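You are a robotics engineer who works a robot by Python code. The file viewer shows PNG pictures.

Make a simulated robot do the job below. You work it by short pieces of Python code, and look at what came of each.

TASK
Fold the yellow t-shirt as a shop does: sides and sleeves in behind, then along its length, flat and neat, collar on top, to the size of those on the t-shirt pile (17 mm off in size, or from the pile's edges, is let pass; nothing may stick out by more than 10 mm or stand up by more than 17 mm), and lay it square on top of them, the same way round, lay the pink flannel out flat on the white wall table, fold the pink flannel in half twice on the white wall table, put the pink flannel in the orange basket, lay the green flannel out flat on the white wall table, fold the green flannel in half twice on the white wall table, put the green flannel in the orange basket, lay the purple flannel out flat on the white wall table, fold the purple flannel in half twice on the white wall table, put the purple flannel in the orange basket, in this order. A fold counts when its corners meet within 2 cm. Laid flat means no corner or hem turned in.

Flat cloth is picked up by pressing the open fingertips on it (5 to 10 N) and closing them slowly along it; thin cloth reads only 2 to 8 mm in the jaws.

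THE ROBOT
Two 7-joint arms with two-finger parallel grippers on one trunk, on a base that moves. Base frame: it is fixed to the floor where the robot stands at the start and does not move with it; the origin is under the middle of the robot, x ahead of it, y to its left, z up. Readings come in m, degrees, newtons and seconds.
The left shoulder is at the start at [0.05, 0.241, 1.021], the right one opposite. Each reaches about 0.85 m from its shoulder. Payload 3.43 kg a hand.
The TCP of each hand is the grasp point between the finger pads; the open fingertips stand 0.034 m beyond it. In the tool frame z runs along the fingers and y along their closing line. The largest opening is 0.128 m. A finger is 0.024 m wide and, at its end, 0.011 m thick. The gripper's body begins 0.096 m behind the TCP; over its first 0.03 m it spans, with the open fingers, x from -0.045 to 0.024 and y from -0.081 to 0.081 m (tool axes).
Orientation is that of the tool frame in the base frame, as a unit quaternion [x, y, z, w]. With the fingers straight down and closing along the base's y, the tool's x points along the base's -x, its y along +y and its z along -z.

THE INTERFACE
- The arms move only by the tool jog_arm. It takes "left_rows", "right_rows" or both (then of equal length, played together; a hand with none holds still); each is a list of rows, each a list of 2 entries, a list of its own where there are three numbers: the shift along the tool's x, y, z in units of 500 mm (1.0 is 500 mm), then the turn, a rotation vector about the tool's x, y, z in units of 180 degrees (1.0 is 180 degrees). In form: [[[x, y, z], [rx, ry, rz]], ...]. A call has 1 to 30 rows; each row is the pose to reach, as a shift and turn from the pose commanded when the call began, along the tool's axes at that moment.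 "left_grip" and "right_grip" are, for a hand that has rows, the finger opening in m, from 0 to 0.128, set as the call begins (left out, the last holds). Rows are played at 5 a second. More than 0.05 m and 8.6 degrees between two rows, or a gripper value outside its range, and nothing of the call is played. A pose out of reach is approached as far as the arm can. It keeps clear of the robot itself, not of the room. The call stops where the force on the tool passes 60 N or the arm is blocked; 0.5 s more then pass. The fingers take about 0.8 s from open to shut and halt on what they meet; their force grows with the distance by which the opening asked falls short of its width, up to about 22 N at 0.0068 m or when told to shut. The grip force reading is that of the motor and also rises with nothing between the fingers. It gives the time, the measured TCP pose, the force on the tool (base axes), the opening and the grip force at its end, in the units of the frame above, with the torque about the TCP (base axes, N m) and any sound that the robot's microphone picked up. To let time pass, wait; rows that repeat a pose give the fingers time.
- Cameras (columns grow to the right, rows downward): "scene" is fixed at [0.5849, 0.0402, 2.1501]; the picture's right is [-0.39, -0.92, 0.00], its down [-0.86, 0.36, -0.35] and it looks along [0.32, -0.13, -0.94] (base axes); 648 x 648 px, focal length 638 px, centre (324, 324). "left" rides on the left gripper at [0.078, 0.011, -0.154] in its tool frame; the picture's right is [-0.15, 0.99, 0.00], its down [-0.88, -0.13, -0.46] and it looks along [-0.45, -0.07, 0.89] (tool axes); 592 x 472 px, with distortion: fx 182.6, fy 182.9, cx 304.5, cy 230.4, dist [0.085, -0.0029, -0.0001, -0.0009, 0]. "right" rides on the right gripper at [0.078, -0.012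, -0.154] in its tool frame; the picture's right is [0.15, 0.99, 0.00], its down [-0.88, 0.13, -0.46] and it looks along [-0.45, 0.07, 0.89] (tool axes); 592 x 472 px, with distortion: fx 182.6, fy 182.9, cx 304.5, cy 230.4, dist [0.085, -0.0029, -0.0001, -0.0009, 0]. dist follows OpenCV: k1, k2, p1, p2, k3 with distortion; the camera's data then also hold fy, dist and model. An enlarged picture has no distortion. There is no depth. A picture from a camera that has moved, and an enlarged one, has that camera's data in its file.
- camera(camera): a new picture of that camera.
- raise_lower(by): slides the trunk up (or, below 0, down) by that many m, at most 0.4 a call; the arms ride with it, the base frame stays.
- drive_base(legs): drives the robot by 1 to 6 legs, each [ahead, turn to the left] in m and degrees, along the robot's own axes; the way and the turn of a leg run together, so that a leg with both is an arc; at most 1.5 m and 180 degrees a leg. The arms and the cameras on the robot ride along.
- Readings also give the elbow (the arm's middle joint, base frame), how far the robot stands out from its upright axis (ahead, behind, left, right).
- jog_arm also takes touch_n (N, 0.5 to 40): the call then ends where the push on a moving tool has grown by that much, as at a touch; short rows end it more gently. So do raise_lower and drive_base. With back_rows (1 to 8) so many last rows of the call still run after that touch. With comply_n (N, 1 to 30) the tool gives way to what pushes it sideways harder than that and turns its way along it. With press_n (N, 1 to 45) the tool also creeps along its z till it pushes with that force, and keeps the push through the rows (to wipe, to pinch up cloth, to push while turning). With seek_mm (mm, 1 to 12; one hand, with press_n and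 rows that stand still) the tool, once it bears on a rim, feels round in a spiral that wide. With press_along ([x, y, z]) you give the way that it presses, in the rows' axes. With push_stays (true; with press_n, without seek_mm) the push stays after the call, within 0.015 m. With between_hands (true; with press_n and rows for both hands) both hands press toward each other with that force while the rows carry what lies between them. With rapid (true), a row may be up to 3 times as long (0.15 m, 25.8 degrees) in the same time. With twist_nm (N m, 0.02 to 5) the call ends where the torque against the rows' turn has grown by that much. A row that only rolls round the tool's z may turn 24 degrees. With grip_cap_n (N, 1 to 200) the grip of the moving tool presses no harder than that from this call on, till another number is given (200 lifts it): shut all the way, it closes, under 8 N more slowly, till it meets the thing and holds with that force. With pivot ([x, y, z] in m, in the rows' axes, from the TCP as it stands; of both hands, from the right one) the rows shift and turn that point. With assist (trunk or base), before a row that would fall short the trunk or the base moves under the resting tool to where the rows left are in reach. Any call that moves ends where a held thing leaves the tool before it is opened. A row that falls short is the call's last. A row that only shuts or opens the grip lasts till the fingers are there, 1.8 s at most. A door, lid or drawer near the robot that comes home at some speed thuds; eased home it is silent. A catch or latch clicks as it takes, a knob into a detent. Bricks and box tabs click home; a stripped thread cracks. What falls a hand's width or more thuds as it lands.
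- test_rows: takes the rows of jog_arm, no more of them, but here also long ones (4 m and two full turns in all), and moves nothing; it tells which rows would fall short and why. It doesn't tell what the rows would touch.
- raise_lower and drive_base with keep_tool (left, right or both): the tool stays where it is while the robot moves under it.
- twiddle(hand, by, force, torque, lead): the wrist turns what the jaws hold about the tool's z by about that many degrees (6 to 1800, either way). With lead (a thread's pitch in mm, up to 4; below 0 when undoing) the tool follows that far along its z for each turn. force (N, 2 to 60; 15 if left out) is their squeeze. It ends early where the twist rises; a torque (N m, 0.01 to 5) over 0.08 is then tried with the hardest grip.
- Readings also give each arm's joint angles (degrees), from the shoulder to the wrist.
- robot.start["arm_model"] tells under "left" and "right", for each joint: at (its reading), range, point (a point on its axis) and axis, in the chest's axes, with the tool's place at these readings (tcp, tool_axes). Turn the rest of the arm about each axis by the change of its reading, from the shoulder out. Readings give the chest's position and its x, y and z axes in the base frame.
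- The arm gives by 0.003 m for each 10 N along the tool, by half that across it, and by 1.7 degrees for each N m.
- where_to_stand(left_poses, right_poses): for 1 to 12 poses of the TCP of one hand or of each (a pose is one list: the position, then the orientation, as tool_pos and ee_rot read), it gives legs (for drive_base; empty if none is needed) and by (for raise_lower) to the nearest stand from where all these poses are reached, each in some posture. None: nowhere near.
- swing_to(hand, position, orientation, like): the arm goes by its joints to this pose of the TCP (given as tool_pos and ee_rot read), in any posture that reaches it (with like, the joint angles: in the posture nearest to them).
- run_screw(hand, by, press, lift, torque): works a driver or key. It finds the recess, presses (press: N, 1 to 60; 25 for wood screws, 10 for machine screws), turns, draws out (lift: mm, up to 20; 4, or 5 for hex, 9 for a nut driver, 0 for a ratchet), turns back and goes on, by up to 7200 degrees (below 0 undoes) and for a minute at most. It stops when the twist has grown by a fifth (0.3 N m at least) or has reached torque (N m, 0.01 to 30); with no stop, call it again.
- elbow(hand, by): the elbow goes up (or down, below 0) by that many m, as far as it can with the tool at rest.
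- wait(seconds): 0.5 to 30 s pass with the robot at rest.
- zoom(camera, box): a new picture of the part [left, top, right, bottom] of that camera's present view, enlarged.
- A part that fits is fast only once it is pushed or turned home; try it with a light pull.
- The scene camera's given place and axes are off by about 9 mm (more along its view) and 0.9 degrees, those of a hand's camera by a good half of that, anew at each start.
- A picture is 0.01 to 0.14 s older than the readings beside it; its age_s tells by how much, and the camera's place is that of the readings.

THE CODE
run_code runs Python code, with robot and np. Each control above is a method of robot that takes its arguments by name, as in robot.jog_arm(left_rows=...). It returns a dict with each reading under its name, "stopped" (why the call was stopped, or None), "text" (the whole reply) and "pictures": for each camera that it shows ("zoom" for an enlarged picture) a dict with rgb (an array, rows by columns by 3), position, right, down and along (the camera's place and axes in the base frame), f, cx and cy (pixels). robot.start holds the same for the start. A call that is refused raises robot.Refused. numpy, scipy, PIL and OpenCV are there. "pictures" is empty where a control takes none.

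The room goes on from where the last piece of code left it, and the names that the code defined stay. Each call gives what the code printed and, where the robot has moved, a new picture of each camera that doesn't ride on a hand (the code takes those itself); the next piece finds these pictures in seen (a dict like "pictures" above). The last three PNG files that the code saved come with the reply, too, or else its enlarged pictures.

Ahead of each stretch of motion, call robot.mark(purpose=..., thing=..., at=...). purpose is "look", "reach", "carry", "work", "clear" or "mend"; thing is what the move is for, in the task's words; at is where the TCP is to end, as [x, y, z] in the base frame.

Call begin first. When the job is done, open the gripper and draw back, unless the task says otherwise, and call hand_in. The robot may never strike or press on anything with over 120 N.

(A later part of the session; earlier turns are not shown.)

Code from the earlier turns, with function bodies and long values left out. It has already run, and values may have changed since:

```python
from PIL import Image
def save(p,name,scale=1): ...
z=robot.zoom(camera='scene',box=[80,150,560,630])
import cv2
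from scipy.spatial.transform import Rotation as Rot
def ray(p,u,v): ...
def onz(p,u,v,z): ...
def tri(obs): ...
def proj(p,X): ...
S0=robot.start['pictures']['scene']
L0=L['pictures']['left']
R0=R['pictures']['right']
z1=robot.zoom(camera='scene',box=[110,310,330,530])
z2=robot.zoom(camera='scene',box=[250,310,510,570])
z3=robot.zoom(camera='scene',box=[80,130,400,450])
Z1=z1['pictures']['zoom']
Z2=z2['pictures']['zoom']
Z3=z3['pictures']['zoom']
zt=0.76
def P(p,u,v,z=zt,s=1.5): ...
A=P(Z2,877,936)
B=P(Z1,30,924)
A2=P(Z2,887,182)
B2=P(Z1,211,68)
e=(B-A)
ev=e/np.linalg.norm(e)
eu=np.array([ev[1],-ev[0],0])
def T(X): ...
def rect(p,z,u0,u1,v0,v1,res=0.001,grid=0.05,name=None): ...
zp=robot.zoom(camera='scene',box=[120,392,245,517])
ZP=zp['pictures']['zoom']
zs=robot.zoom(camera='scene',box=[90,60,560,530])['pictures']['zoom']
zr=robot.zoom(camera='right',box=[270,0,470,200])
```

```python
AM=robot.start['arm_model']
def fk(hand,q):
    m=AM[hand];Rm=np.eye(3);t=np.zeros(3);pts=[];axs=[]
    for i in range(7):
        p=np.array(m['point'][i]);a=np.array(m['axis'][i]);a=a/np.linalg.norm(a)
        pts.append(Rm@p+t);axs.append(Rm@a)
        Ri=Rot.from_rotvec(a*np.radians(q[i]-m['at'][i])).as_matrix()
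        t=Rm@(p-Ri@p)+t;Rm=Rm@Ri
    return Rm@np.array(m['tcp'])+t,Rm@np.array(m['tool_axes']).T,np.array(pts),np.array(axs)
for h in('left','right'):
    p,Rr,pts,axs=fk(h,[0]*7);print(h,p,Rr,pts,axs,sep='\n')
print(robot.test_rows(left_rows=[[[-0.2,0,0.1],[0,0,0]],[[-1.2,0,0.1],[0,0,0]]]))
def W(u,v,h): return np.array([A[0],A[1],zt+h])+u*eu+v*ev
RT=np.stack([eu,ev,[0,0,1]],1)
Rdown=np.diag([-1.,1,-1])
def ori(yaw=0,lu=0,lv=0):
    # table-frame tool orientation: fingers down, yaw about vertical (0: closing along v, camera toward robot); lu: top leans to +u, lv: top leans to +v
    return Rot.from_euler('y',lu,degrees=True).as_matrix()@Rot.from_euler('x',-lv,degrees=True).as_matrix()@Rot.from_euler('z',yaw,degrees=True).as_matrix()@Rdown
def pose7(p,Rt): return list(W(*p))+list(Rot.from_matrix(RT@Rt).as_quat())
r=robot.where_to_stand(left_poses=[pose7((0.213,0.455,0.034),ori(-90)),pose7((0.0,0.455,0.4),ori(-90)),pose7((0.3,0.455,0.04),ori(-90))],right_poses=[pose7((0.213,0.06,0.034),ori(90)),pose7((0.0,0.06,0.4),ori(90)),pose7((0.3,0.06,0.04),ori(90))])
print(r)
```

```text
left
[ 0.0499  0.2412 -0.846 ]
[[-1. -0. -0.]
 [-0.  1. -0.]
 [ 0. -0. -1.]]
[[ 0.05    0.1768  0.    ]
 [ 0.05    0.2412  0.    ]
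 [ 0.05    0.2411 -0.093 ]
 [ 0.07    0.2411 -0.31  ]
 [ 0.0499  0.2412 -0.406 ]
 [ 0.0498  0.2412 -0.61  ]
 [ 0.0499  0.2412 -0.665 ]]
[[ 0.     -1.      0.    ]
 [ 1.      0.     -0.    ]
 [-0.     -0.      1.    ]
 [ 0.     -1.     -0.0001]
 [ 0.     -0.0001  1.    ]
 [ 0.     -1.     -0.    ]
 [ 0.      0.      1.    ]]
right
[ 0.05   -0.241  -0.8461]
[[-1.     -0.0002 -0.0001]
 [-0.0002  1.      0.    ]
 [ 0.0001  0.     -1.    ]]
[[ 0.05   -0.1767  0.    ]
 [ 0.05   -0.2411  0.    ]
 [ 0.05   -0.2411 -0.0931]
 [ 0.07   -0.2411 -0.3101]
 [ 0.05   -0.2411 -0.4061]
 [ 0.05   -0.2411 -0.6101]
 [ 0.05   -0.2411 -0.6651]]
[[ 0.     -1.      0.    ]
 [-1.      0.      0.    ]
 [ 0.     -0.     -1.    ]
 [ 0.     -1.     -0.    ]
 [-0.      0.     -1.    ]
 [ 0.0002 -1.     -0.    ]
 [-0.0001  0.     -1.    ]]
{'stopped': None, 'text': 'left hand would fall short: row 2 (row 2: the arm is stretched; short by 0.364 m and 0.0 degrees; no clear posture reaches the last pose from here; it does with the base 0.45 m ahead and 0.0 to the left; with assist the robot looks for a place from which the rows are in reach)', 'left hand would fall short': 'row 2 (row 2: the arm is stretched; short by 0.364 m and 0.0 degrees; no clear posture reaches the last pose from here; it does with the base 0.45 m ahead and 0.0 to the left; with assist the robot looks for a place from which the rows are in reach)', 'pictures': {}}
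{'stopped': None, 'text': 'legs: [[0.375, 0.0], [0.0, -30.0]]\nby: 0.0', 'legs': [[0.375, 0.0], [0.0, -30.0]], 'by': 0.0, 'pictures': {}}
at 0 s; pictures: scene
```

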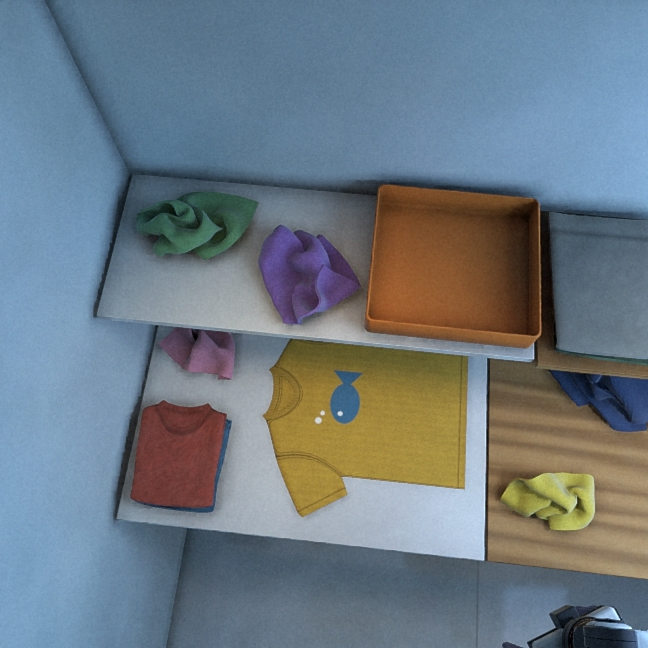

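```python
def Rx(a): c,s=np.cos(a),np.sin(a);return np.array([[1,0,0],[0,c,-s],[0,s,c]])
def Ry(a): c,s=np.cos(a),np.sin(a);return np.array([[c,0,s],[0,1,0],[-s,0,c]])
def Rz(a): c,s=np.cos(a),np.sin(a);return np.array([[c,-s,0],[s,c,0],[0,0,1]])
LIM=np.array(AM['left']['range'])
E0=np.array([0.02,0,-0.31]);F0=np.array([-0.02,0,-0.30])
SW=np.radians(np.arange(-60,151,3.))
def ik_all(hand,p,Rc,branch,sw=SW):
    # p,Rc in chest frame. swivel 0: elbow down, 90: elbow out. returns q (n,7), elbows (n,3), wrist
    sg=1 if hand=='left' else -1
    S=np.array([0.05,0.2412*sg,0]);Wp=p-0.236*Rc[:,2];D=Wp-S;d=np.linalg.norm(D)
    l1=np.linalg.norm(E0);l2=np.linalg.norm(F0)
    c=(d*d-l1*l1-l2*l2)/(2*l1*l2)
    if abs(c)>1: return None
    q4=np.arccos(c)+np.arctan2(0.02,0.31)+np.arctan2(0.02,0.30)
    w=E0+Ry(-q4)@F0;n0=w/np.linalg.norm(w);e0=E0-(E0@n0)*n0;e0/=np.linalg.norm(e0);B0=np.stack([n0,e0,np.cross(n0,e0)],1)
    n=D/d;dn=np.array([0,0,-1.])+n[2]*n;dn/=np.linalg.norm(dn);out=np.cross(n,dn)*sg
    e=np.cos(sw)[:,None]*dn+np.sin(sw)[:,None]*out
    B=np.stack([np.tile(n,(len(sw),1)),e,np.cross(n,e)],2);Rs=B@B0.T
    b=np.arcsin(np.clip(-Rs[:,1,2],-1,1));a=np.arctan2(Rs[:,0,2],Rs[:,2,2]);cz=np.arctan2(Rs[:,1,0],Rs[:,1,1])
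    Rw=np.transpose(Rs@Ry(-q4),(0,2,1))@(Rc@Rdown.T)
    be=np.arccos(np.clip(Rw[:,2,2],-1,1))*(-branch)
    s=np.sign(be)
    al=np.arctan2(Rw[:,1,2]*s,Rw[:,0,2]*s);ga=np.arctan2(Rw[:,2,1]*s,-Rw[:,2,0]*s)
    q=np.degrees(np.stack([-a,b*sg,cz*sg,np.full(len(sw),q4),al*sg,-be,ga*sg],1))
    q[:,0]=(q[:,0]+120)%360-120
    return q,S+Rs@E0,Wp
for h,br in(('left',-1),('right',1)):
    q,el,w=ik_all(h,np.array(AM[h]['tcp']),np.array(AM[h]['tool_axes']).T,br)
    i=np.argmin(np.abs(q-AM[h]['at']).sum(1));print(np.degrees(SW[i]),q[i],el[i])
BR={'left':-1,'right':1}
def segd_box(a,b,lo,hi):
    t=np.linspace(0,1,9)[:,None,None];Pp=a[None]*(1-t)+b[None]*t
    return np.linalg.norm(np.maximum(np.maximum(lo-Pp,Pp-hi),0),axis=-1).min(0)
SH_LO=np.array([0.315,-0.8,0.322]);SH_HI=np.array([0.63,0.78,0.343])
def evalpose(hand,p,Rt,stand,br=None):
    # stand: u,v,heading,chest z ; p = TCP in table frame (u,v,h)
    Rb=Rz(np.radians(stand[2]));c=np.array([stand[0],stand[1],stand[3]-zt])
    r=ik_all(hand,Rb.T@(np.array(p)-c),Rb.T@Rt,br or BR[hand])
    if r is None: return None
    q,el,w=r;el=el@Rb.T+c;w=Rb@w+c
    m=np.minimum(q-LIM[:,0],LIM[:,1]-q).min(1)
    wall=0.775-el[:,1]-0.065
    sh=segd_box(el,np.tile(w,(len(el),1)),SH_LO,SH_HI)-0.05
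    return q,el,w,m,wall,sh
def summ(hand,p,Rt,stand,br=None):
    r=evalpose(hand,p,Rt,stand,br)
    if r is None: return 'far'
    q,el,w,m,wall,sh=r
    ok=m>2
    if not ok.any(): i=np.argmax(m);return 'limit %s'%np.round(q[i])
    s=np.degrees(SW[ok]);i=np.where(ok)[0][0];j=np.argmin(np.abs(np.degrees(SW)-max(s.min(),min(60,s.max()))))
    return 'sw %d..%d q@%d %s el %s wall(min sw) %.2f wall %.2f shelf %.2f'%(s.min(),s.max(),np.degrees(SW[j]),np.round(q[j]).astype(int),np.round(el[j],2),wall[i],wall[j],sh[j])
def tcp(u,v,h,Rt): return np.array([u,v,h])-0.034*Rt[:,2]
tests=[('left',(0.213,0.457,0),ori(-90)),('left',(0.0,0.457,0.36),ori(-90,-35,20)),('left',(-0.03,0.457,0.15),ori(-90,-10,10)),('left',(0.34,0.457,0),ori(-90,0,35)),('left',(0.04,0.37,0),ori(-90)),
('right',(0.213,0.06,0),ori(-90)),('right',(0.0,0.06,0.36),ori(-90,-35,-20)),('right',(-0.03,0.06,0.15),ori(-90,-10,-10)),('right',(0.34,0.06,0),ori(-90,0,-35)),('right',(0.1,0.06,0),ori(-90))]
for st in [(-0.30,0.18,0,1.2),(-0.34,0.16,0,1.15)]:
    print(st)
    for h,p,Rt in tests: print(' ',h,p,summ(h,tcp(*p,Rt),Rt,st))
```

```text
81.0 [ 104.1964   17.2723  -65.9678   97.7976  108.9989 -115.1168   87.7384] [0.3402 0.3158 0.0818]
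81.0 [ 114.6334   56.9054  -77.0785  112.0249  -62.82    114.7331 -117.2583] [ 0.2168 -0.4903  0.0814]
(-0.3, 0.18, 0, 1.2)
  left (0.213, 0.457, 0) sw -39..135 q@59 [ 46  36 -50  80  54 -92 -60] el [-0.06  0.59  0.27] wall(min sw) 0.39 wall 0.12 shelf 0.06
  left (0.0, 0.457, 0.36) limit [  26.   56.   41.  148.  111. -118.  -36.]
  left (-0.03, 0.457, 0.15) limit [  -7.   41.   18.  150.   68. -120.  -51.]
  left (0.34, 0.457, 0) far
  left (0.04, 0.37, 0) sw 36..129 q@59 [ 30  43 -55 120  49 -98 -30] el [-0.12  0.62  0.24] wall(min sw) 0.15 wall 0.09 shelf 0.23
  right (0.213, 0.06, 0) sw -21..141 q@59 [  54   20  -64   75 -125   92  -43] el [-0.   -0.15  0.27] wall(min sw) 0.66 wall 0.86 shelf 0.06
  right (0.0, 0.06, 0.36) limit [ 74.  28. -21. 156. -83. 125.  12.]
  right (-0.03, 0.06, 0.15) limit [  32.   33.  -43.  151. -123.  120.   -8.]
  right (0.34, 0.06, 0) far
  right (0.1, 0.06, 0) sw 29..138 q@59 [  45   30  -66  104 -128   96  -27] el [-0.05 -0.2   0.25] wall(min sw) 0.84 wall 0.91 shelf 0.17
(-0.34, 0.16, 0, 1.15)
  left (0.213, 0.457, 0) sw -48..135 q@59 [ 55  35 -51  71  58 -96 -65] el [-0.07  0.57  0.25] wall(min sw) 0.40 wall 0.14 shelf 0.06
  left (0.0, 0.457, 0.36) sw 33..59 q@59 [-62  81 111 135 117 -87 -52] el [-0.32  0.71  0.38] wall(min sw) 0.02 wall -0.00 shelf 0.46
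  left (-0.03, 0.457, 0.15) sw 54..84 q@59 [   2   65   15  142   86 -106  -43] el [-0.27  0.68  0.26] wall(min sw) 0.04 wall 0.03 shelf 0.35
  left (0.34, 0.457, 0) far
  left (0.04, 0.37, 0) sw 48..129 q@59 [  37   44  -50  117   57 -104  -34] el [-0.14  0.6   0.21] wall(min sw) 0.14 wall 0.11 shelf 0.23
  right (0.213, 0.06, 0) sw -18..144 q@59 [  63   13  -64   65 -122   94  -46] el [-0.01 -0.14  0.26] wall(min sw) 0.68 wall 0.85 shelf 0.06
  right (0.0, 0.06, 0.36) limit [ 88.  35. -33. 142. -85. 113.   3.]
  right (-0.03, 0.06, 0.15) limit [  58.   35.  -53.  142. -105.  111.    2.]
  right (0.34, 0.06, 0) far
  right (0.1, 0.06, 0) sw 42..141 q@59 [  53   25  -65   98 -122  101  -28] el [-0.05 -0.19  0.22] wall(min sw) 0.87 wall 0.90 shelf 0.17
at 0 s; pictures: none, as the robot has not moved
```

```python
TH=np.degrees(np.arctan2(eu[1],eu[0]))
ST=dict(robot.start)
def upd(r):
    for k,v in r.items():
        if k not in('pictures',): ST[k]=v
    return r
def stand():
    x,y,hd=ST['robot x, y, heading'];t=T([x,y,0]);return (t[0],t[1],hd-TH,ST['chest position'][2])
def TT(X): t=T(X);t[2]-=zt;return t
def cur(hand):
    Rt=RT.T@Rot.from_quat(ST[hand+'_ee_rot']).as_matrix();return TT(ST[hand+'_tool_pos'])+0.034*Rt[:,2],Rt
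def rep(r=None):
    if r is not None:
        print('stopped:',r.get('stopped'),'t',r.get('t'),{k:v for k,v in r.items() if k not in robot.start and k!='pictures'})
    print('stand',np.round(stand(),3),'out',ST['stands out'])
    for h in('left','right'):
        p,Rt=cur(h)
        print(h,'tip',np.round(p,4),'z',np.round(Rt[:,2],2),'x',np.round(Rt[:,0],2),'gap',ST[h+'_finger_gap'],'gf',ST[h+'_grasp_force'],'F',np.round(RT.T@ST[h+'_contact_force'],1),'el',np.round(TT(ST[h+'_elbow']),2),'q',np.round(ST[h+'_joint angles']).astype(int))
def legs_to(u,v,hd):
    s=stand();d=np.array([u-s[0],v-s[1]]);a=np.degrees(np.arctan2(d[1],d[0]))
    return [[0,float(a-s[2])],[float(np.linalg.norm(d)),0],[0,float(hd-a)]]
lg=legs_to(-0.37,0.16,0);print(stand(),lg)
robot.mark(purpose='reach',thing='yellow t-shirt',at=list(W(0.213,0.457,0.034)))
r=upd(robot.drive_base(legs=lg));rep(r);print(r['text'])
```

```text
(np.float64(-0.5270499995883916), np.float64(0.010189892969899608), np.float64(28.410769750650687), 1.0208) [[0, 15.237675142359059], [0.2170432457808442, 0], [0, -43.648444893009746]]
stopped: stopped in leg 1: the robot was blocked (the scanner: something stands in an arm's way); the commanded pose is now the measured one t 3.7 {'stops so far': 1, 'stopped in leg 1': "the robot was blocked (the scanner: something stands in an arm's way); the commanded pose is now the measured one"}
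stand [-0.531  0.015 37.711  1.021] out [0.42, 0.28, 0.38, 0.56]
left tip [-0.2678  0.2741  0.2061] z [ 0.  0. -1.] x [-0.79 -0.61  0.  ] gap 0.128 gf 0.0 F [ 0.  -0.4  0.5] el [-0.46  0.47  0.34] q [ 104   17  -66   98  109 -115   88]
right tip [-0.0905  0.0227  0.2061] z [ 0.  0. -1.] x [-0.79 -0.61  0.  ] gap 0.128 gf 0.0 F [-1.6  2.5  0.3] el [-0.06 -0.24  0.34] q [ 114   57  -76  112  -63  115 -117]
t: 3.7
left_tool_pos: [0.3575, 0.1058, 1.0001]
left_ee_rot: [-0.079, 0.997, 0.0, 0.0]
left_contact_force: [-0.2, -0.4, 0.5]
left_moment: [0.04, 0.02, -0.09]
left_finger_gap: 0.128
left_grasp_force: 0.0
left_joint angles: [104.3, 17.3, -66.0, 97.8, 109.1, -115.1, 87.7]
left_elbow: [0.286, 0.366, 1.103]
right_tool_pos: [0.3923, -0.1999, 1.0001]
right_ee_rot: [-0.079, 0.997, 0.0, 0.0]
right_contact_force: [-0.2, 3.0, 0.3]
right_moment: [-0.56, 0.03, 0.01]
right_finger_gap: 0.128
right_grasp_force: 0.0
right_joint angles: [113.8, 56.8, -76.1, 112.0, -63.0, 115.2, -117.0]
right_elbow: [0.293, -0.449, 1.1]
trunk travel left (down, up): [-0.192, 0.209]
robot x, y, heading: [0.0021, 0.0051, 9.0]
stands out: [0.42, 0.28, 0.38, 0.56]
chest position: [-0.0, 0.0, 1.0208]
chest axes: [[0.9873, 0.1586, 0.0], [-0.1586, 0.9873, 0.0], [0.0, 0.0, 1.0]]
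stops so far: 1
stopped in leg 1: the robot was blocked (the scanner: something stands in an arm's way); the commanded pose is now the measured one
at 4 s; pictures: scene
```

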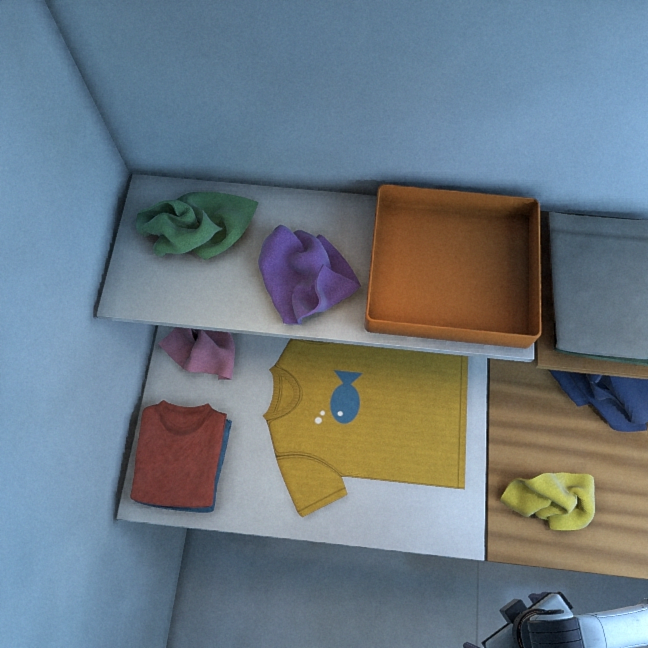

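```python
s=stand()
r=upd(robot.drive_base(legs=[[0.21,0],[0,float(-s[2])]]));rep(r)
```

```text
stopped: None t 7.2 {'stops so far': 1}
stand [-0.365  0.14   0.011  1.021] out [0.42, 0.28, 0.38, 0.56]
left tip [0.0056 0.1879 0.2061] z [ 0.  0. -1.] x [-1.   -0.01  0.  ] gap 0.128 gf 0.1 F [-0.2  0.4  0.8] el [-0.03  0.46  0.34] q [ 104   17  -66   98  109 -115   88]
right tip [-0.0073 -0.1195  0.2063] z [ 0.  0. -1.] x [-1.   -0.01  0.  ] gap 0.128 gf 0.0 F [0.4 1.7 0.7] el [-0.14 -0.35  0.34] q [ 114   57  -76  112  -63  115 -117]
at 7 s; pictures: scene
```

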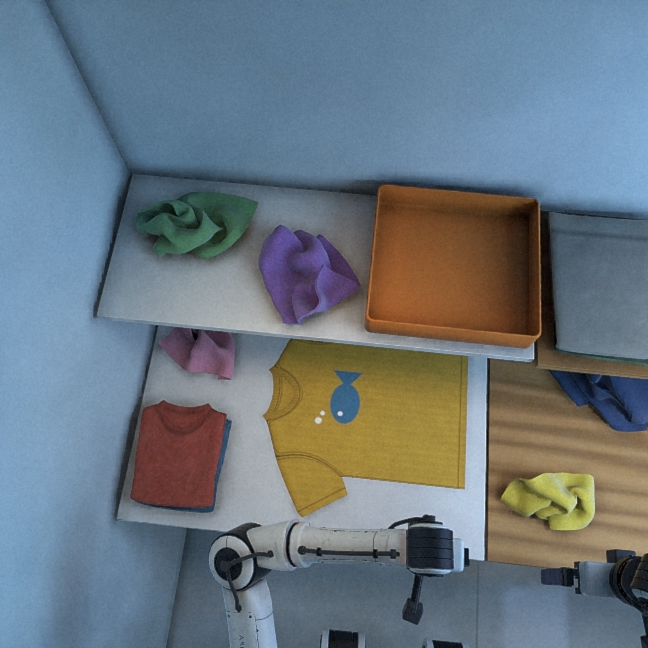

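```python
from scipy.interpolate import PchipInterpolator
from scipy.spatial.transform import Slerp
VIEWS=[('left',L0),('right',R0)]
def cam(c,name=None,scale=2):
    p=robot.camera(camera=c)['pictures'][c]
    if c!='scene':
        p['tool']=(np.array(ST[c+'_tool_pos']),Rot.from_quat(ST[c+'_ee_rot']).as_matrix(),ST[c+'_finger_gap']);VIEWS.append((c,p))
    if name: save(p,name,scale)
    return p
L1=cam('left','l.png');R1=cam('right','r.png')
def plan(way,speed=0.15,rot=35,nmin=2,ease=True):
    # way: {hand:[(tip uvh,Rt),...]} equal lengths; returns {hand:[(tip,Rt)...]} at 5 rows/s
    hs=list(way);pts={h:[cur(h)]+[(np.array(p,float),Rm) for p,Rm in way[h]] for h in hs}
    n=len(pts[hs[0]]);sp=np.broadcast_to(speed,(n-1,));dts=[]
    for i in range(n-1):
        d=1e-3
        for h in hs:
            (a,Ra),(b,Rb)=pts[h][i],pts[h][i+1]
            d=max(d,np.linalg.norm(b-a)/sp[i],np.linalg.norm((b-0.034*Rb[:,2])-(a-0.034*Ra[:,2]))/sp[i],np.degrees(Rot.from_matrix(Ra.T@Rb).magnitude())/rot)
        dts.append(d)
    ts=np.r_[0,np.cumsum(dts)];Tt=ts[-1]
    N=max(nmin,int(np.ceil(Tt/0.2))+(2 if ease else 0))
    while True:
        w=np.ones(N)
        if ease and N>=5: w[0]=w[-1]=0.3;w[1]=w[-2]=0.7
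        tt=np.minimum(np.cumsum(w)/w.sum()*Tt,Tt);out={};ok=True
        for h in hs:
            Pp=PchipInterpolator(ts,np.array([p for p,_ in pts[h]]))(tt)
            Rr=Slerp(ts,Rot.from_matrix([Rm for _,Rm in pts[h]]))(tt).as_matrix()
            out[h]=list(zip(Pp,Rr));sq=[pts[h][0]]+out[h]
            for (a,Ra),(b,Rb) in zip(sq[:-1],sq[1:]):
                if np.linalg.norm((b-0.034*Rb[:,2])-(a-0.034*Ra[:,2]))>0.046 or np.degrees(Rot.from_matrix(Ra.T@Rb).magnitude())>8.0: ok=False
        if ok: return out
        N+=1
def torows(hand,seq):
    p0,R0_=cur(hand);c0=p0-0.034*R0_[:,2];rows=[]
    for p,Rm in seq:
        rows.append([[float(x) for x in R0_.T@(p-0.034*Rm[:,2]-c0)/0.5],[float(x) for x in Rot.from_matrix(R0_.T@Rm).as_rotvec()/np.pi]])
    return rows
def test(way,**k):
    pl=plan(way,**k);n=len(next(iter(pl.values())));idx=np.unique(np.linspace(0,n-1,min(n,30)).round().astype(int))
    r=robot.test_rows(**{h+'_rows':torows(h,[pl[h][i] for i in idx]) for h in pl});print(n,'rows;',r['text']);return 'fall short:' not in r['text']
def go(way,speed=0.15,rot=35,grip=None,ease=True,hold=0,quiet=False,**kw):
    pl=plan(way,speed,rot,ease=ease)
    for h in pl: pl[h]=pl[h]+[pl[h][-1]]*hold
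    n=len(next(iter(pl.values())));k=int(np.ceil(n/30));b=np.linspace(0,n,k+1).round().astype(int)
    for i in range(k):
        a={h+'_rows':torows(h,pl[h][b[i]:b[i+1]]) for h in pl}
        if grip and i==0: a.update({h+'_grip':float(g) for h,g in grip.items()})
        r=upd(robot.jog_arm(**a,**kw))
        if r['stopped']: break
    if not quiet or r['stopped']: rep(r)
    return r
def mark(purpose,thing,p): robot.mark(purpose=purpose,thing=thing,at=[float(x) for x in W(p[0],p[1],p[2]+0.034)])
tests=[('left',(0.213,0.457,0),ori(-90)),('left',(0.12,0.457,0.2),ori(-90,-15,5)),('left',(0.0,0.44,0.35),ori(-90,-30,10)),('left',(0.0,0.44,0.35),ori(-90,-45,0)),('left',(0.0,0.44,0.2),ori(-90,-10,10)),('left',(0.1,0.44,0.08),ori(-90,0,15)),
('right',(0.213,0.06,0),ori(-90)),('right',(0.0,0.05,0.35),ori(-90,-30,-10)),('right',(0.0,0.05,0.35),ori(-90,-45,0)),('right',(0.0,0.05,0.2),ori(-90,-10,-10)),('right',(0.1,0.05,0.08),ori(-90,0,-15))]
s=stand()
for zc in (1.1,1.16,1.22):
    print(zc)
    for h,p,Rt in tests: print(' ',h,p,summ(h,tcp(*p,Rt),Rt,s[:3]+(zc,)))
```

```text
1.1
  left (0.213, 0.457, 0) sw -59..135 q@59 [ 63  34 -52  64  60 -99 -70] el [-0.07  0.54  0.23] wall(min sw) 0.42 wall 0.17 shelf 0.06
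  left (0.12, 0.457, 0.2) sw 57..111 q@59 [  69   58  -39  107   81 -110  -51] el [-0.14  0.64  0.29] wall(min sw) 0.08 wall 0.07 shelf 0.24
  left (0.0, 0.44, 0.35) sw 51..69 q@59 [ 114   78  -58  125  111 -104  -39] el [-0.25  0.68  0.38] wall(min sw) 0.04 wall 0.03 shelf 0.46
  left (0.0, 0.44, 0.35) sw 54..69 q@59 [ 104   79  -43  141   99 -105  -29] el [-0.25  0.68  0.37] wall(min sw) 0.03 wall 0.03 shelf 0.49
  left (0.0, 0.44, 0.2) sw 59..93 q@59 [  53   69  -20  126   99 -112  -39] el [-0.21  0.67  0.28] wall(min sw) 0.04 wall 0.04 shelf 0.33
  left (0.1, 0.44, 0.08) sw 51..119 q@59 [  51   54  -36   97   83 -105  -57] el [-0.16  0.63  0.23] wall(min sw) 0.10 wall 0.08 shelf 0.17
  right (0.213, 0.06, 0) sw 18..144 q@59 [  70    8  -63   56 -120   97  -48] el [-0.02 -0.13  0.24] wall(min sw) 0.77 wall 0.84 shelf 0.06
  right (0.0, 0.05, 0.35) sw 81..135 q@81 [109  32 -53 125 -80 111   2] el [-0.06 -0.25  0.44] wall(min sw) 0.96 wall 0.96 shelf 0.34
  right (0.0, 0.05, 0.35) sw 105..150 q@105 [122  27 -65 133 -86 112  14] el [-0.08 -0.22  0.5 ] wall(min sw) 0.93 wall 0.93 shelf 0.37
  right (0.0, 0.05, 0.2) sw 66..150 q@66 [ 80  32 -53 126 -88 111  -2] el [-0.05 -0.25  0.31] wall(min sw) 0.96 wall 0.96 shelf 0.31
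  right (0.1, 0.05, 0.08) sw 45..141 q@59 [  64   31  -55  100 -102  100  -30] el [-0.06 -0.25  0.23] wall(min sw) 0.92 wall 0.96 shelf 0.17
1.16
  left (0.213, 0.457, 0) sw -59..138 q@59 [ 58  32 -52  60  57 -92 -72] el [-0.08  0.53  0.27] wall(min sw) 0.41 wall 0.18 shelf 0.06
  left (0.12, 0.457, 0.2) sw 51..114 q@59 [  55   58  -34  110   74 -105  -52] el [-0.16  0.64  0.31] wall(min sw) 0.09 wall 0.07 shelf 0.24
  left (0.0, 0.44, 0.35) sw 48..69 q@59 [  64   81  -15  134  104 -101  -40] el [-0.26  0.69  0.39] wall(min sw) 0.04 wall 0.02 shelf 0.46
  left (0.0, 0.44, 0.35) limit [  54.   62.    4.  150.   87. -120.  -30.]
  left (0.0, 0.44, 0.2) sw 57..93 q@59 [  32   66   -9  130   89 -108  -43] el [-0.23  0.66  0.3 ] wall(min sw) 0.05 wall 0.05 shelf 0.33
  left (0.1, 0.44, 0.08) sw 42..123 q@59 [  42   52  -33   96   77 -100  -61] el [-0.17  0.62  0.26] wall(min sw) 0.13 wall 0.09 shelf 0.17
  right (0.213, 0.06, 0) sw 21..144 q@59 [  65    6  -65   51 -123   90  -51] el [-0.03 -0.12  0.28] wall(min sw) 0.78 wall 0.83 shelf 0.06
  right (0.0, 0.05, 0.35) sw 75..138 q@75 [ 97  32 -51 134 -88 112   6] el [-0.05 -0.25  0.44] wall(min sw) 0.96 wall 0.96 shelf 0.32
  right (0.0, 0.05, 0.35) sw 102..150 q@102 [114  26 -70 141 -94 111  22] el [-0.06 -0.22  0.53] wall(min sw) 0.93 wall 0.93 shelf 0.36
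  right (0.0, 0.05, 0.2) sw 59..150 q@59 [  66   32  -51  130 -101  112   -5] el [-0.06 -0.25  0.3 ] wall(min sw) 0.96 wall 0.96 shelf 0.32
  right (0.1, 0.05, 0.08) sw 36..138 q@59 [  57   31  -57   99 -108   95  -33] el [-0.08 -0.25  0.26] wall(min sw) 0.90 wall 0.96 shelf 0.17
1.22
  left (0.213, 0.457, 0) sw -59..141 q@59 [ 55  29 -52  52  55 -85 -75] el [-0.08  0.52  0.31] wall(min sw) 0.39 wall 0.19 shelf 0.06
  left (0.12, 0.457, 0.2) sw 42..114 q@59 [  43   56  -30  111   67 -100  -55] el [-0.18  0.63  0.34] wall(min sw) 0.12 wall 0.08 shelf 0.24
  left (0.0, 0.44, 0.35) sw 45..72 q@59 [ 19  77  20 141  95 -98 -42] el [-0.28  0.68  0.4 ] wall(min sw) 0.05 wall 0.03 shelf 0.46
  left (0.0, 0.44, 0.35) limit [  31.   48.   16.  157.   70. -126.  -40.]
  left (0.0, 0.44, 0.2) sw 51..96 q@59 [  16   62   -4  131   78 -104  -48] el [-0.26  0.66  0.33] wall(min sw) 0.08 wall 0.05 shelf 0.33
  left (0.1, 0.44, 0.08) sw 33..126 q@59 [ 35  50 -33  93  72 -94 -65] el [-0.18  0.61  0.3 ] wall(min sw) 0.17 wall 0.10 shelf 0.17
  right (0.213, 0.06, 0) sw -21..141 q@59 [  62    3  -67   42 -124   82  -54] el [-0.04 -0.1   0.32] wall(min sw) 0.71 wall 0.81 shelf 0.06
  right (0.0, 0.05, 0.35) sw 72..147 q@72 [ 86  32 -53 141 -99 112   7] el [-0.04 -0.25  0.45] wall(min sw) 0.96 wall 0.96 shelf 0.33
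  right (0.0, 0.05, 0.35) limit [ 101.   22.  -74.  147. -107.  117.   26.]
  right (0.0, 0.05, 0.2) sw 54..147 q@59 [  57   34  -55  131 -112  107   -9] el [-0.09 -0.26  0.33] wall(min sw) 0.96 wall 0.97 shelf 0.33
  right (0.1, 0.05, 0.08) sw 21..138 q@59 [  51   31  -59   96 -113   89  -37] el [-0.09 -0.25  0.3 ] wall(min sw) 0.85 wall 0.96 shelf 0.17
at 7 s; pictures: l.png, r.png
```

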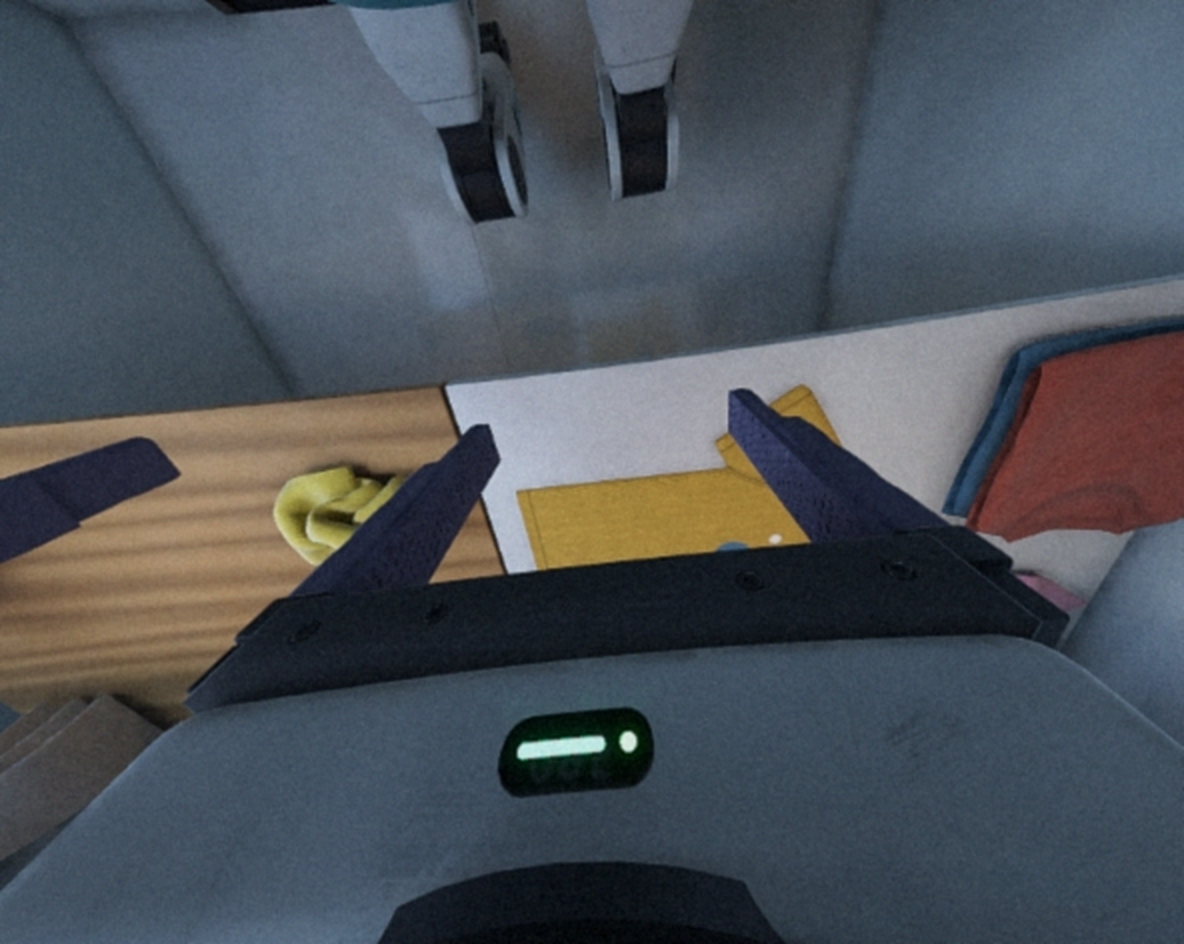

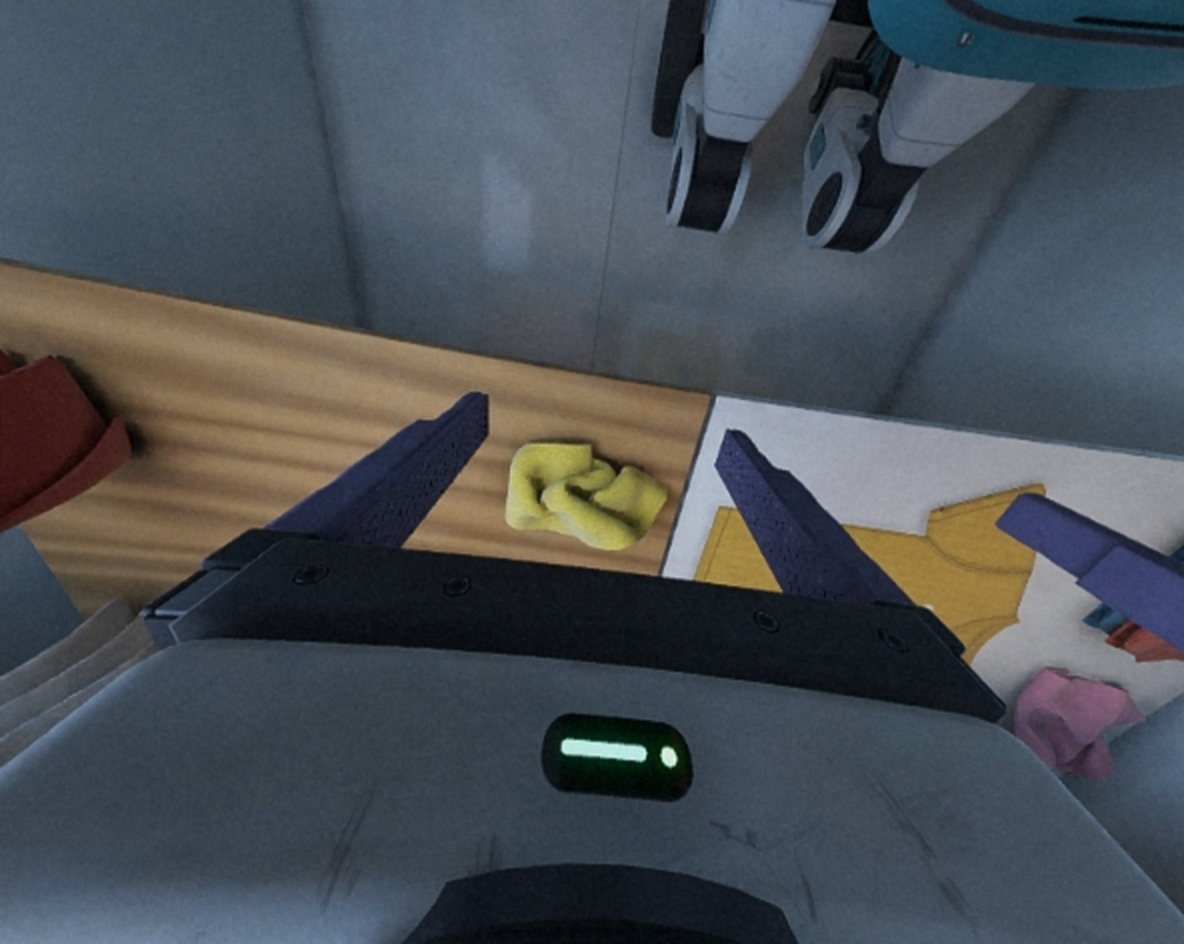

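```python
mark('reach','yellow t-shirt',(0.213,0.457,0.0))
r=upd(robot.raise_lower(by=0.12,keep_tool='both'));rep(r)
way={'left':[((0.205,0.455,0.07),ori(-90))],'right':[((0.205,0.06,0.07),ori(-90))]}
if test(way,speed=0.22,rot=38):
    go(way,speed=0.22,rot=38,grip={'left':0.04,'right':0.04})
    L2=cam('left','l.png');R2=cam('right','r.png')
```

```text
stopped: None t 9.7 {'stops so far': 1}
stand [-0.365  0.14   0.011  1.141] out [0.42, 0.28, 0.4, 0.57]
left tip [0.0055 0.1873 0.2055] z [ 0. -0. -1.] x [-1. -0. -0.] gap 0.128 gf 0.1 F [-1.2 -0.2 -0.4] el [-0.02  0.48  0.39] q [  91   21  -74  109   97 -105   89]
right tip [-0.0073 -0.1198  0.2058] z [ 0.  0. -1.] x [-1. -0.  0.] gap 0.128 gf 0.1 F [1.4 1.1 1.8] el [-0.16 -0.37  0.41] q [ 100   64  -82  124  -76  102 -118]
14 rows; every row is in reach
stopped: None t 12.8 {"left joints allow a turn about the tool's z of": [100.0, -230.0], "right joints allow a turn about the tool's z of": [210.0, -130.0], 'stops so far': 1}
stand [-0.365  0.14   0.011  1.142] out [0.64, 0.28, 0.49, 0.36]
left tip [0.2046 0.4559 0.0703] z [ 0.  0. -1.] x [0. 1. 0.] gap 0.0398 gf 0.0 F [0.2 2.6 2.1] el [-0.07  0.57  0.35] q [ 82  42 -84  69  84 -88 -64]
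right tip [0.2051 0.0607 0.0703] z [-0. -0. -1.] x [-0.  1. -0.] gap 0.0401 gf 0.1 F [-0.9  1.4  0.4] el [-0.01 -0.15  0.37] q [ 87  13 -94  61 -90  85 -41]
at 13 s; pictures: scene, l.png, r.png
```

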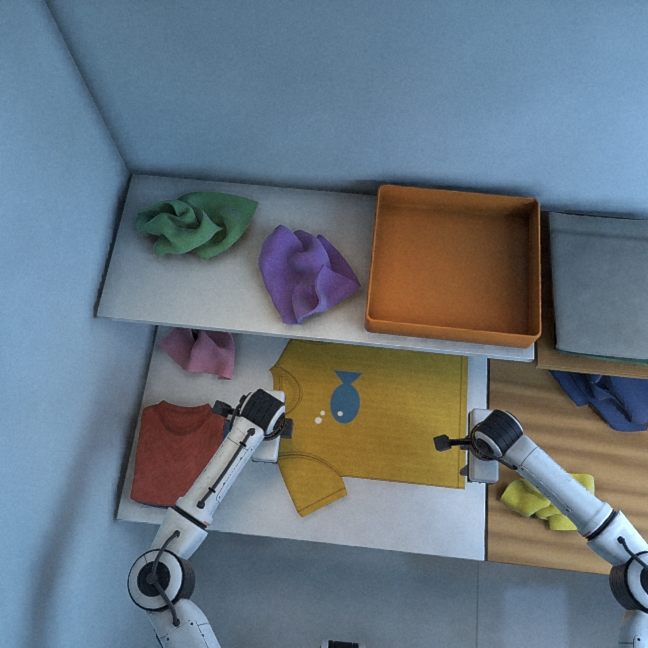

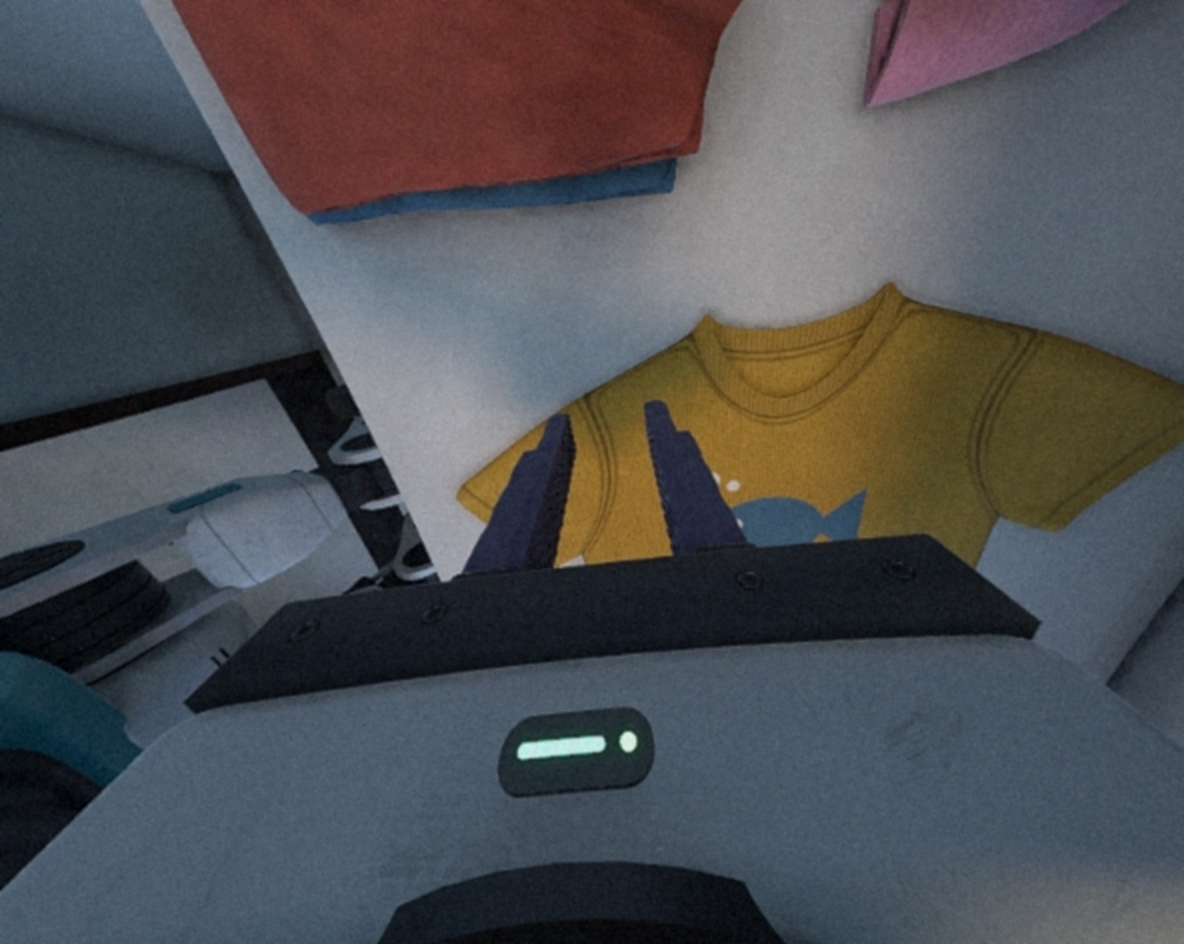

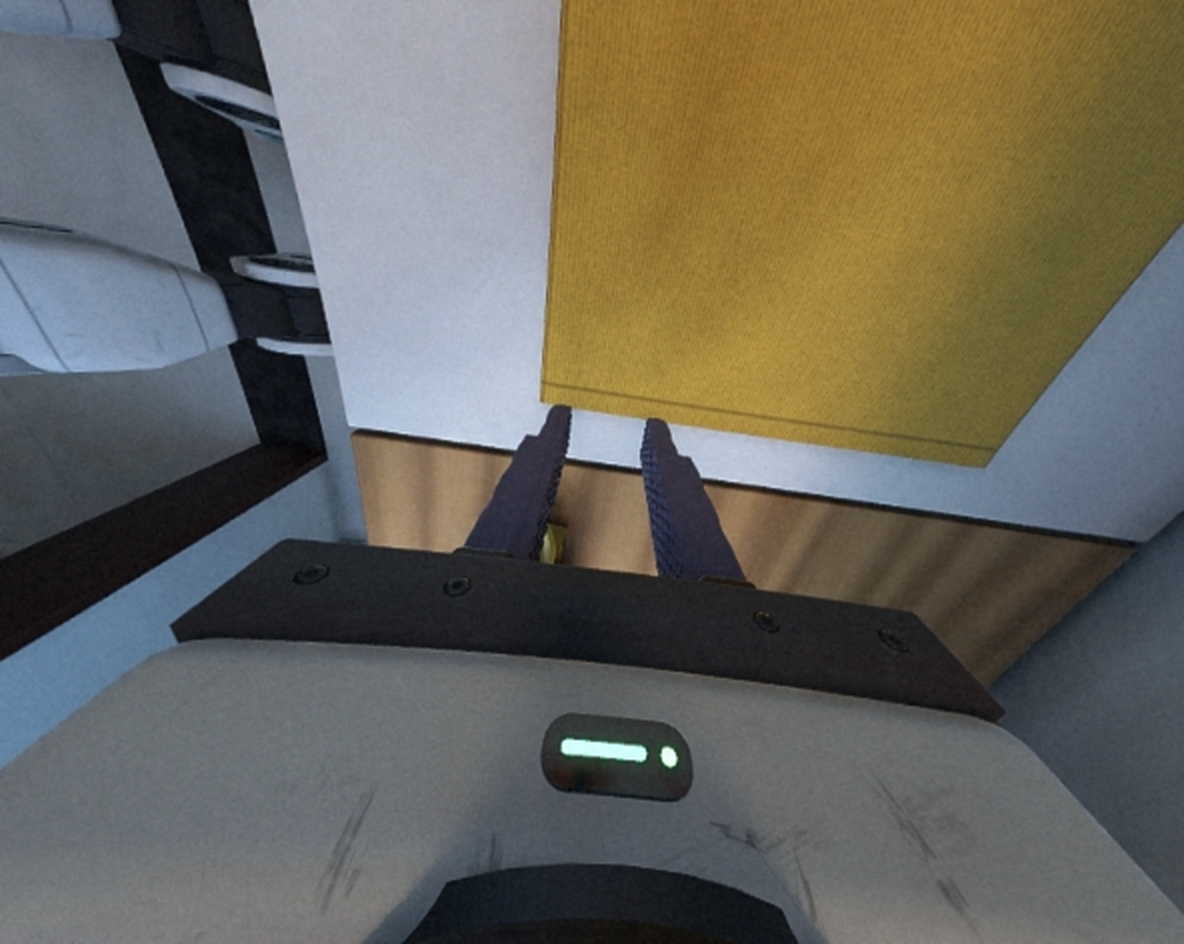

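```python
from scipy.optimize import least_squares
for c,p in(('left',L0),('right',R0)):
    p['tool']=(np.array(robot.start[c+'_tool_pos']),Rot.from_quat(robot.start[c+'_ee_rot']).as_matrix(),0.128)
for p in (L0,L1,L2): p['who']='left'
for p in (R0,R1,R2): p['who']='right'
def crop(p,x,y,r=14,k=8):
    im=np.asarray(p['rgb']).astype(np.uint8)
    M=np.array([[1/k,0,x-r],[0,1/k,y-r]],float)
    c=cv2.warpAffine(im,M,(2*r*k,2*r*k),flags=cv2.INTER_CUBIC|cv2.WARP_INVERSE_MAP)
    c=np.clip(c.astype(float)*1.3,0,255).astype(np.uint8)
    cv2.drawMarker(c,(r*k,r*k),(255,0,0),cv2.MARKER_CROSS,14,1);return c
def px(u,v,s): return ((u+.5)/s-.5,(v+.5)/s-.5)
OBS={'tc':[(Z2,877,936),(L0,365,476),(R0,589,456),(L1,447,385),(R1,715,396),(R2,350,427)],
'hemN':[(Z2,803,670),(L1,517,491),(R1,719,506),(R2,541,402)],
'slv2':[(Z2,196,774),(L1,806,385),(R1,1044,484),(L2,457,496)],
'slv1':[(Z2,364,689),(L1,715,441),(R1,929,510)],
'colN':[(Z2,47,396),(R1,1020,621),(L2,707,314)],
'colF':[(Z2,72,223),(L2,890,282)],
'dot':[(Z2,255,413),(L1,775,539),(L2,733,485)],
'tail':[(Z2,314,226),(L2,866,489)],
'red':[(Z1,516,459),(L1,967,527),(L2,697,153)],
'blue':[(Z1,540,490),(L1,945,513),(L2,674,191)],
'pink':[(Z1,539,307),(L2,868,106)]}
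OB={k:[(p,)+px(u,v,2 if 'who' in p else 1.5) for p,u,v in o] for k,o in OBS.items()}
FT=[(L2,-1,567,413),(L2,1,645,402),(L1,-1,489,424),(L1,1,729,391),(R2,-1,571,407),(R2,1,647,418),(R1,-1,489,394),(R1,1,724,429)]
FT=[(p,s_)+px(u,v,2) for p,s_,u,v in FT]
cs=[crop(p,x,y,10,8) for o in OB.values() for p,x,y in o]+[crop(p,x,y,10,8) for p,s_,x,y in FT]
while len(cs)%8: cs.append(np.zeros_like(cs[0]))
Image.fromarray(np.vstack([np.hstack(cs[i:i+8]) for i in range(0,len(cs),8)])).save('crops.png')
def fix(p,cal=None):
    cal=CAL if cal is None else cal
    q=dict(p);w=p.get('who','scene');c=cal[w]
    if w=='scene': dR=Rot.from_rotvec(c[3:]).as_matrix();dt=c[:3]
    else:
        Rm=p['tool'][1];dR=Rot.from_rotvec(Rm@c[3:]).as_matrix();dt=Rm@c[:3]
    q['position']=np.array(p['position'])+dt
    for k in('right','down','along'): q[k]=dR@np.array(p[k])
    q['cx']=p['cx']-0.5;q['cy']=p['cy']-0.5
    return q
FLAT=['hemN','slv2','slv1','colN','colF','dot','tail']
def solve(zprior=None):
    names=list(OB);X0=[tri(OB[n])[0] for n in names]
    def un(x): return {'scene':x[0:6],'left':x[6:12],'right':x[12:18]},x[18],x[19],x[20:].reshape(-1,3)
    def res(x,show=False):
        cal,zz,fx_,X=un(x);r=[]
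        for n,Xi in zip(names,X):
            e=[(proj(fix(p,cal),Xi)[0]-[u,v])/(0.6 if 'who' in p else 1.0) for p,u,v in OB[n]]
            if show: print(n,np.round(TT(Xi),4),np.round(np.array(e).ravel(),1))
            r+=list(np.ravel(e))
            if n in FLAT: r.append((Xi[2]-zz-0.002)/0.0007)
            if n=='tc': r.append((Xi[2]-zz)/0.001)
        for p,s_,u,v in FT:
            t,Rm,g=p['tool'];e=(proj(fix(p,cal),t+Rm@[fx_,s_*g/2,0.034])[0]-[u,v])/0.8;r+=list(e)
            if show: print('ft',np.round(e,1))
        r.append((fx_-0.010)/0.003)
        r+=list(cal['scene']/np.r_[[0.007]*3,[0.011]*3])
        for h in('left','right'): r+=list(cal[h]/np.r_[[0.004]*3,[0.007]*3])
        if zprior: r.append((zz-zprior)/0.0007)
        return np.array(r)
    x0=np.r_[np.zeros(18),0.76,0.01,np.ravel(X0)]
    s_=least_squares(res,x0,loss='soft_l1',x_scale=0.01);res(s_.x,True);cal,zz,fx_,X=un(s_.x);print(cal,zz,fx_)
    return cal,zz,dict(zip(names,X))
CAL,zz,PTS=solve()
```

```text
tc [ 0.0185  0.0045 -0.0027] [ 0.   0.3  0.6  0.8 -1.4  0.6 -1.3  0.5  1.  -0.5 -0.1  0. ]
hemN [0.1572 0.048  0.0003] [-0.  -0.4 -0.  -0.6 -0.1 -0.6  0.1 -0. ]
slv2 [0.0672 0.3867 0.0007] [-1.8 -0.4 -0.6 -1.2 -1.  -0.5  0.1  0.2]
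slv1 [ 0.1221  0.2951 -0.    ] [ 0.3  0.3  0.6  0.1 -0.   0.4]
colN [ 0.2728  0.4968 -0.0002] [-0.1 -0.5  0.5  0.4 -0.3  0.4]
colF [ 0.3794  0.4959 -0.    ] [-0.4  0.5  0.4  0.4]
dot [0.2751 0.3702 0.0003] [  3.   -1.    0.3   0.2 -16.8  -2.3]
tail [0.3915 0.3484 0.0001] [ 0.2  0.7  0.5 -0.2]
red [0.2646 0.5727 0.0171] [ 0.5  1.1 -0.4  0.7  0.2 -0.5]
blue [ 0.2552  0.5622 -0.0009] [-0.  -0.4 -0.  -0.1 -0.3  0.1]
pink [0.3471 0.576  0.0058] [-0.6 -0.1  0.1  0.3]
ft [2.2 0.5]
ft [-0.3  1.2]
ft [-0.1 -1. ]
ft [ 0.1 -0.6]
ft [1.2 0.6]
ft [-0.6  0.3]
ft [-0.2 -0.1]
ft [ 0.4 -0.6]
{'scene': array([ 0.0036, -0.0007,  0.0021, -0.0029, -0.0132, -0.0083]), 'left': array([-0.0024,  0.0004,  0.0017,  0.0119, -0.0011, -0.0045]), 'right': array([ 0.001 ,  0.0027, -0.0007,  0.0112, -0.0033, -0.    ])} 0.7580943396696881 0.011721488100517314
at 13 s; pictures: crops.png
```

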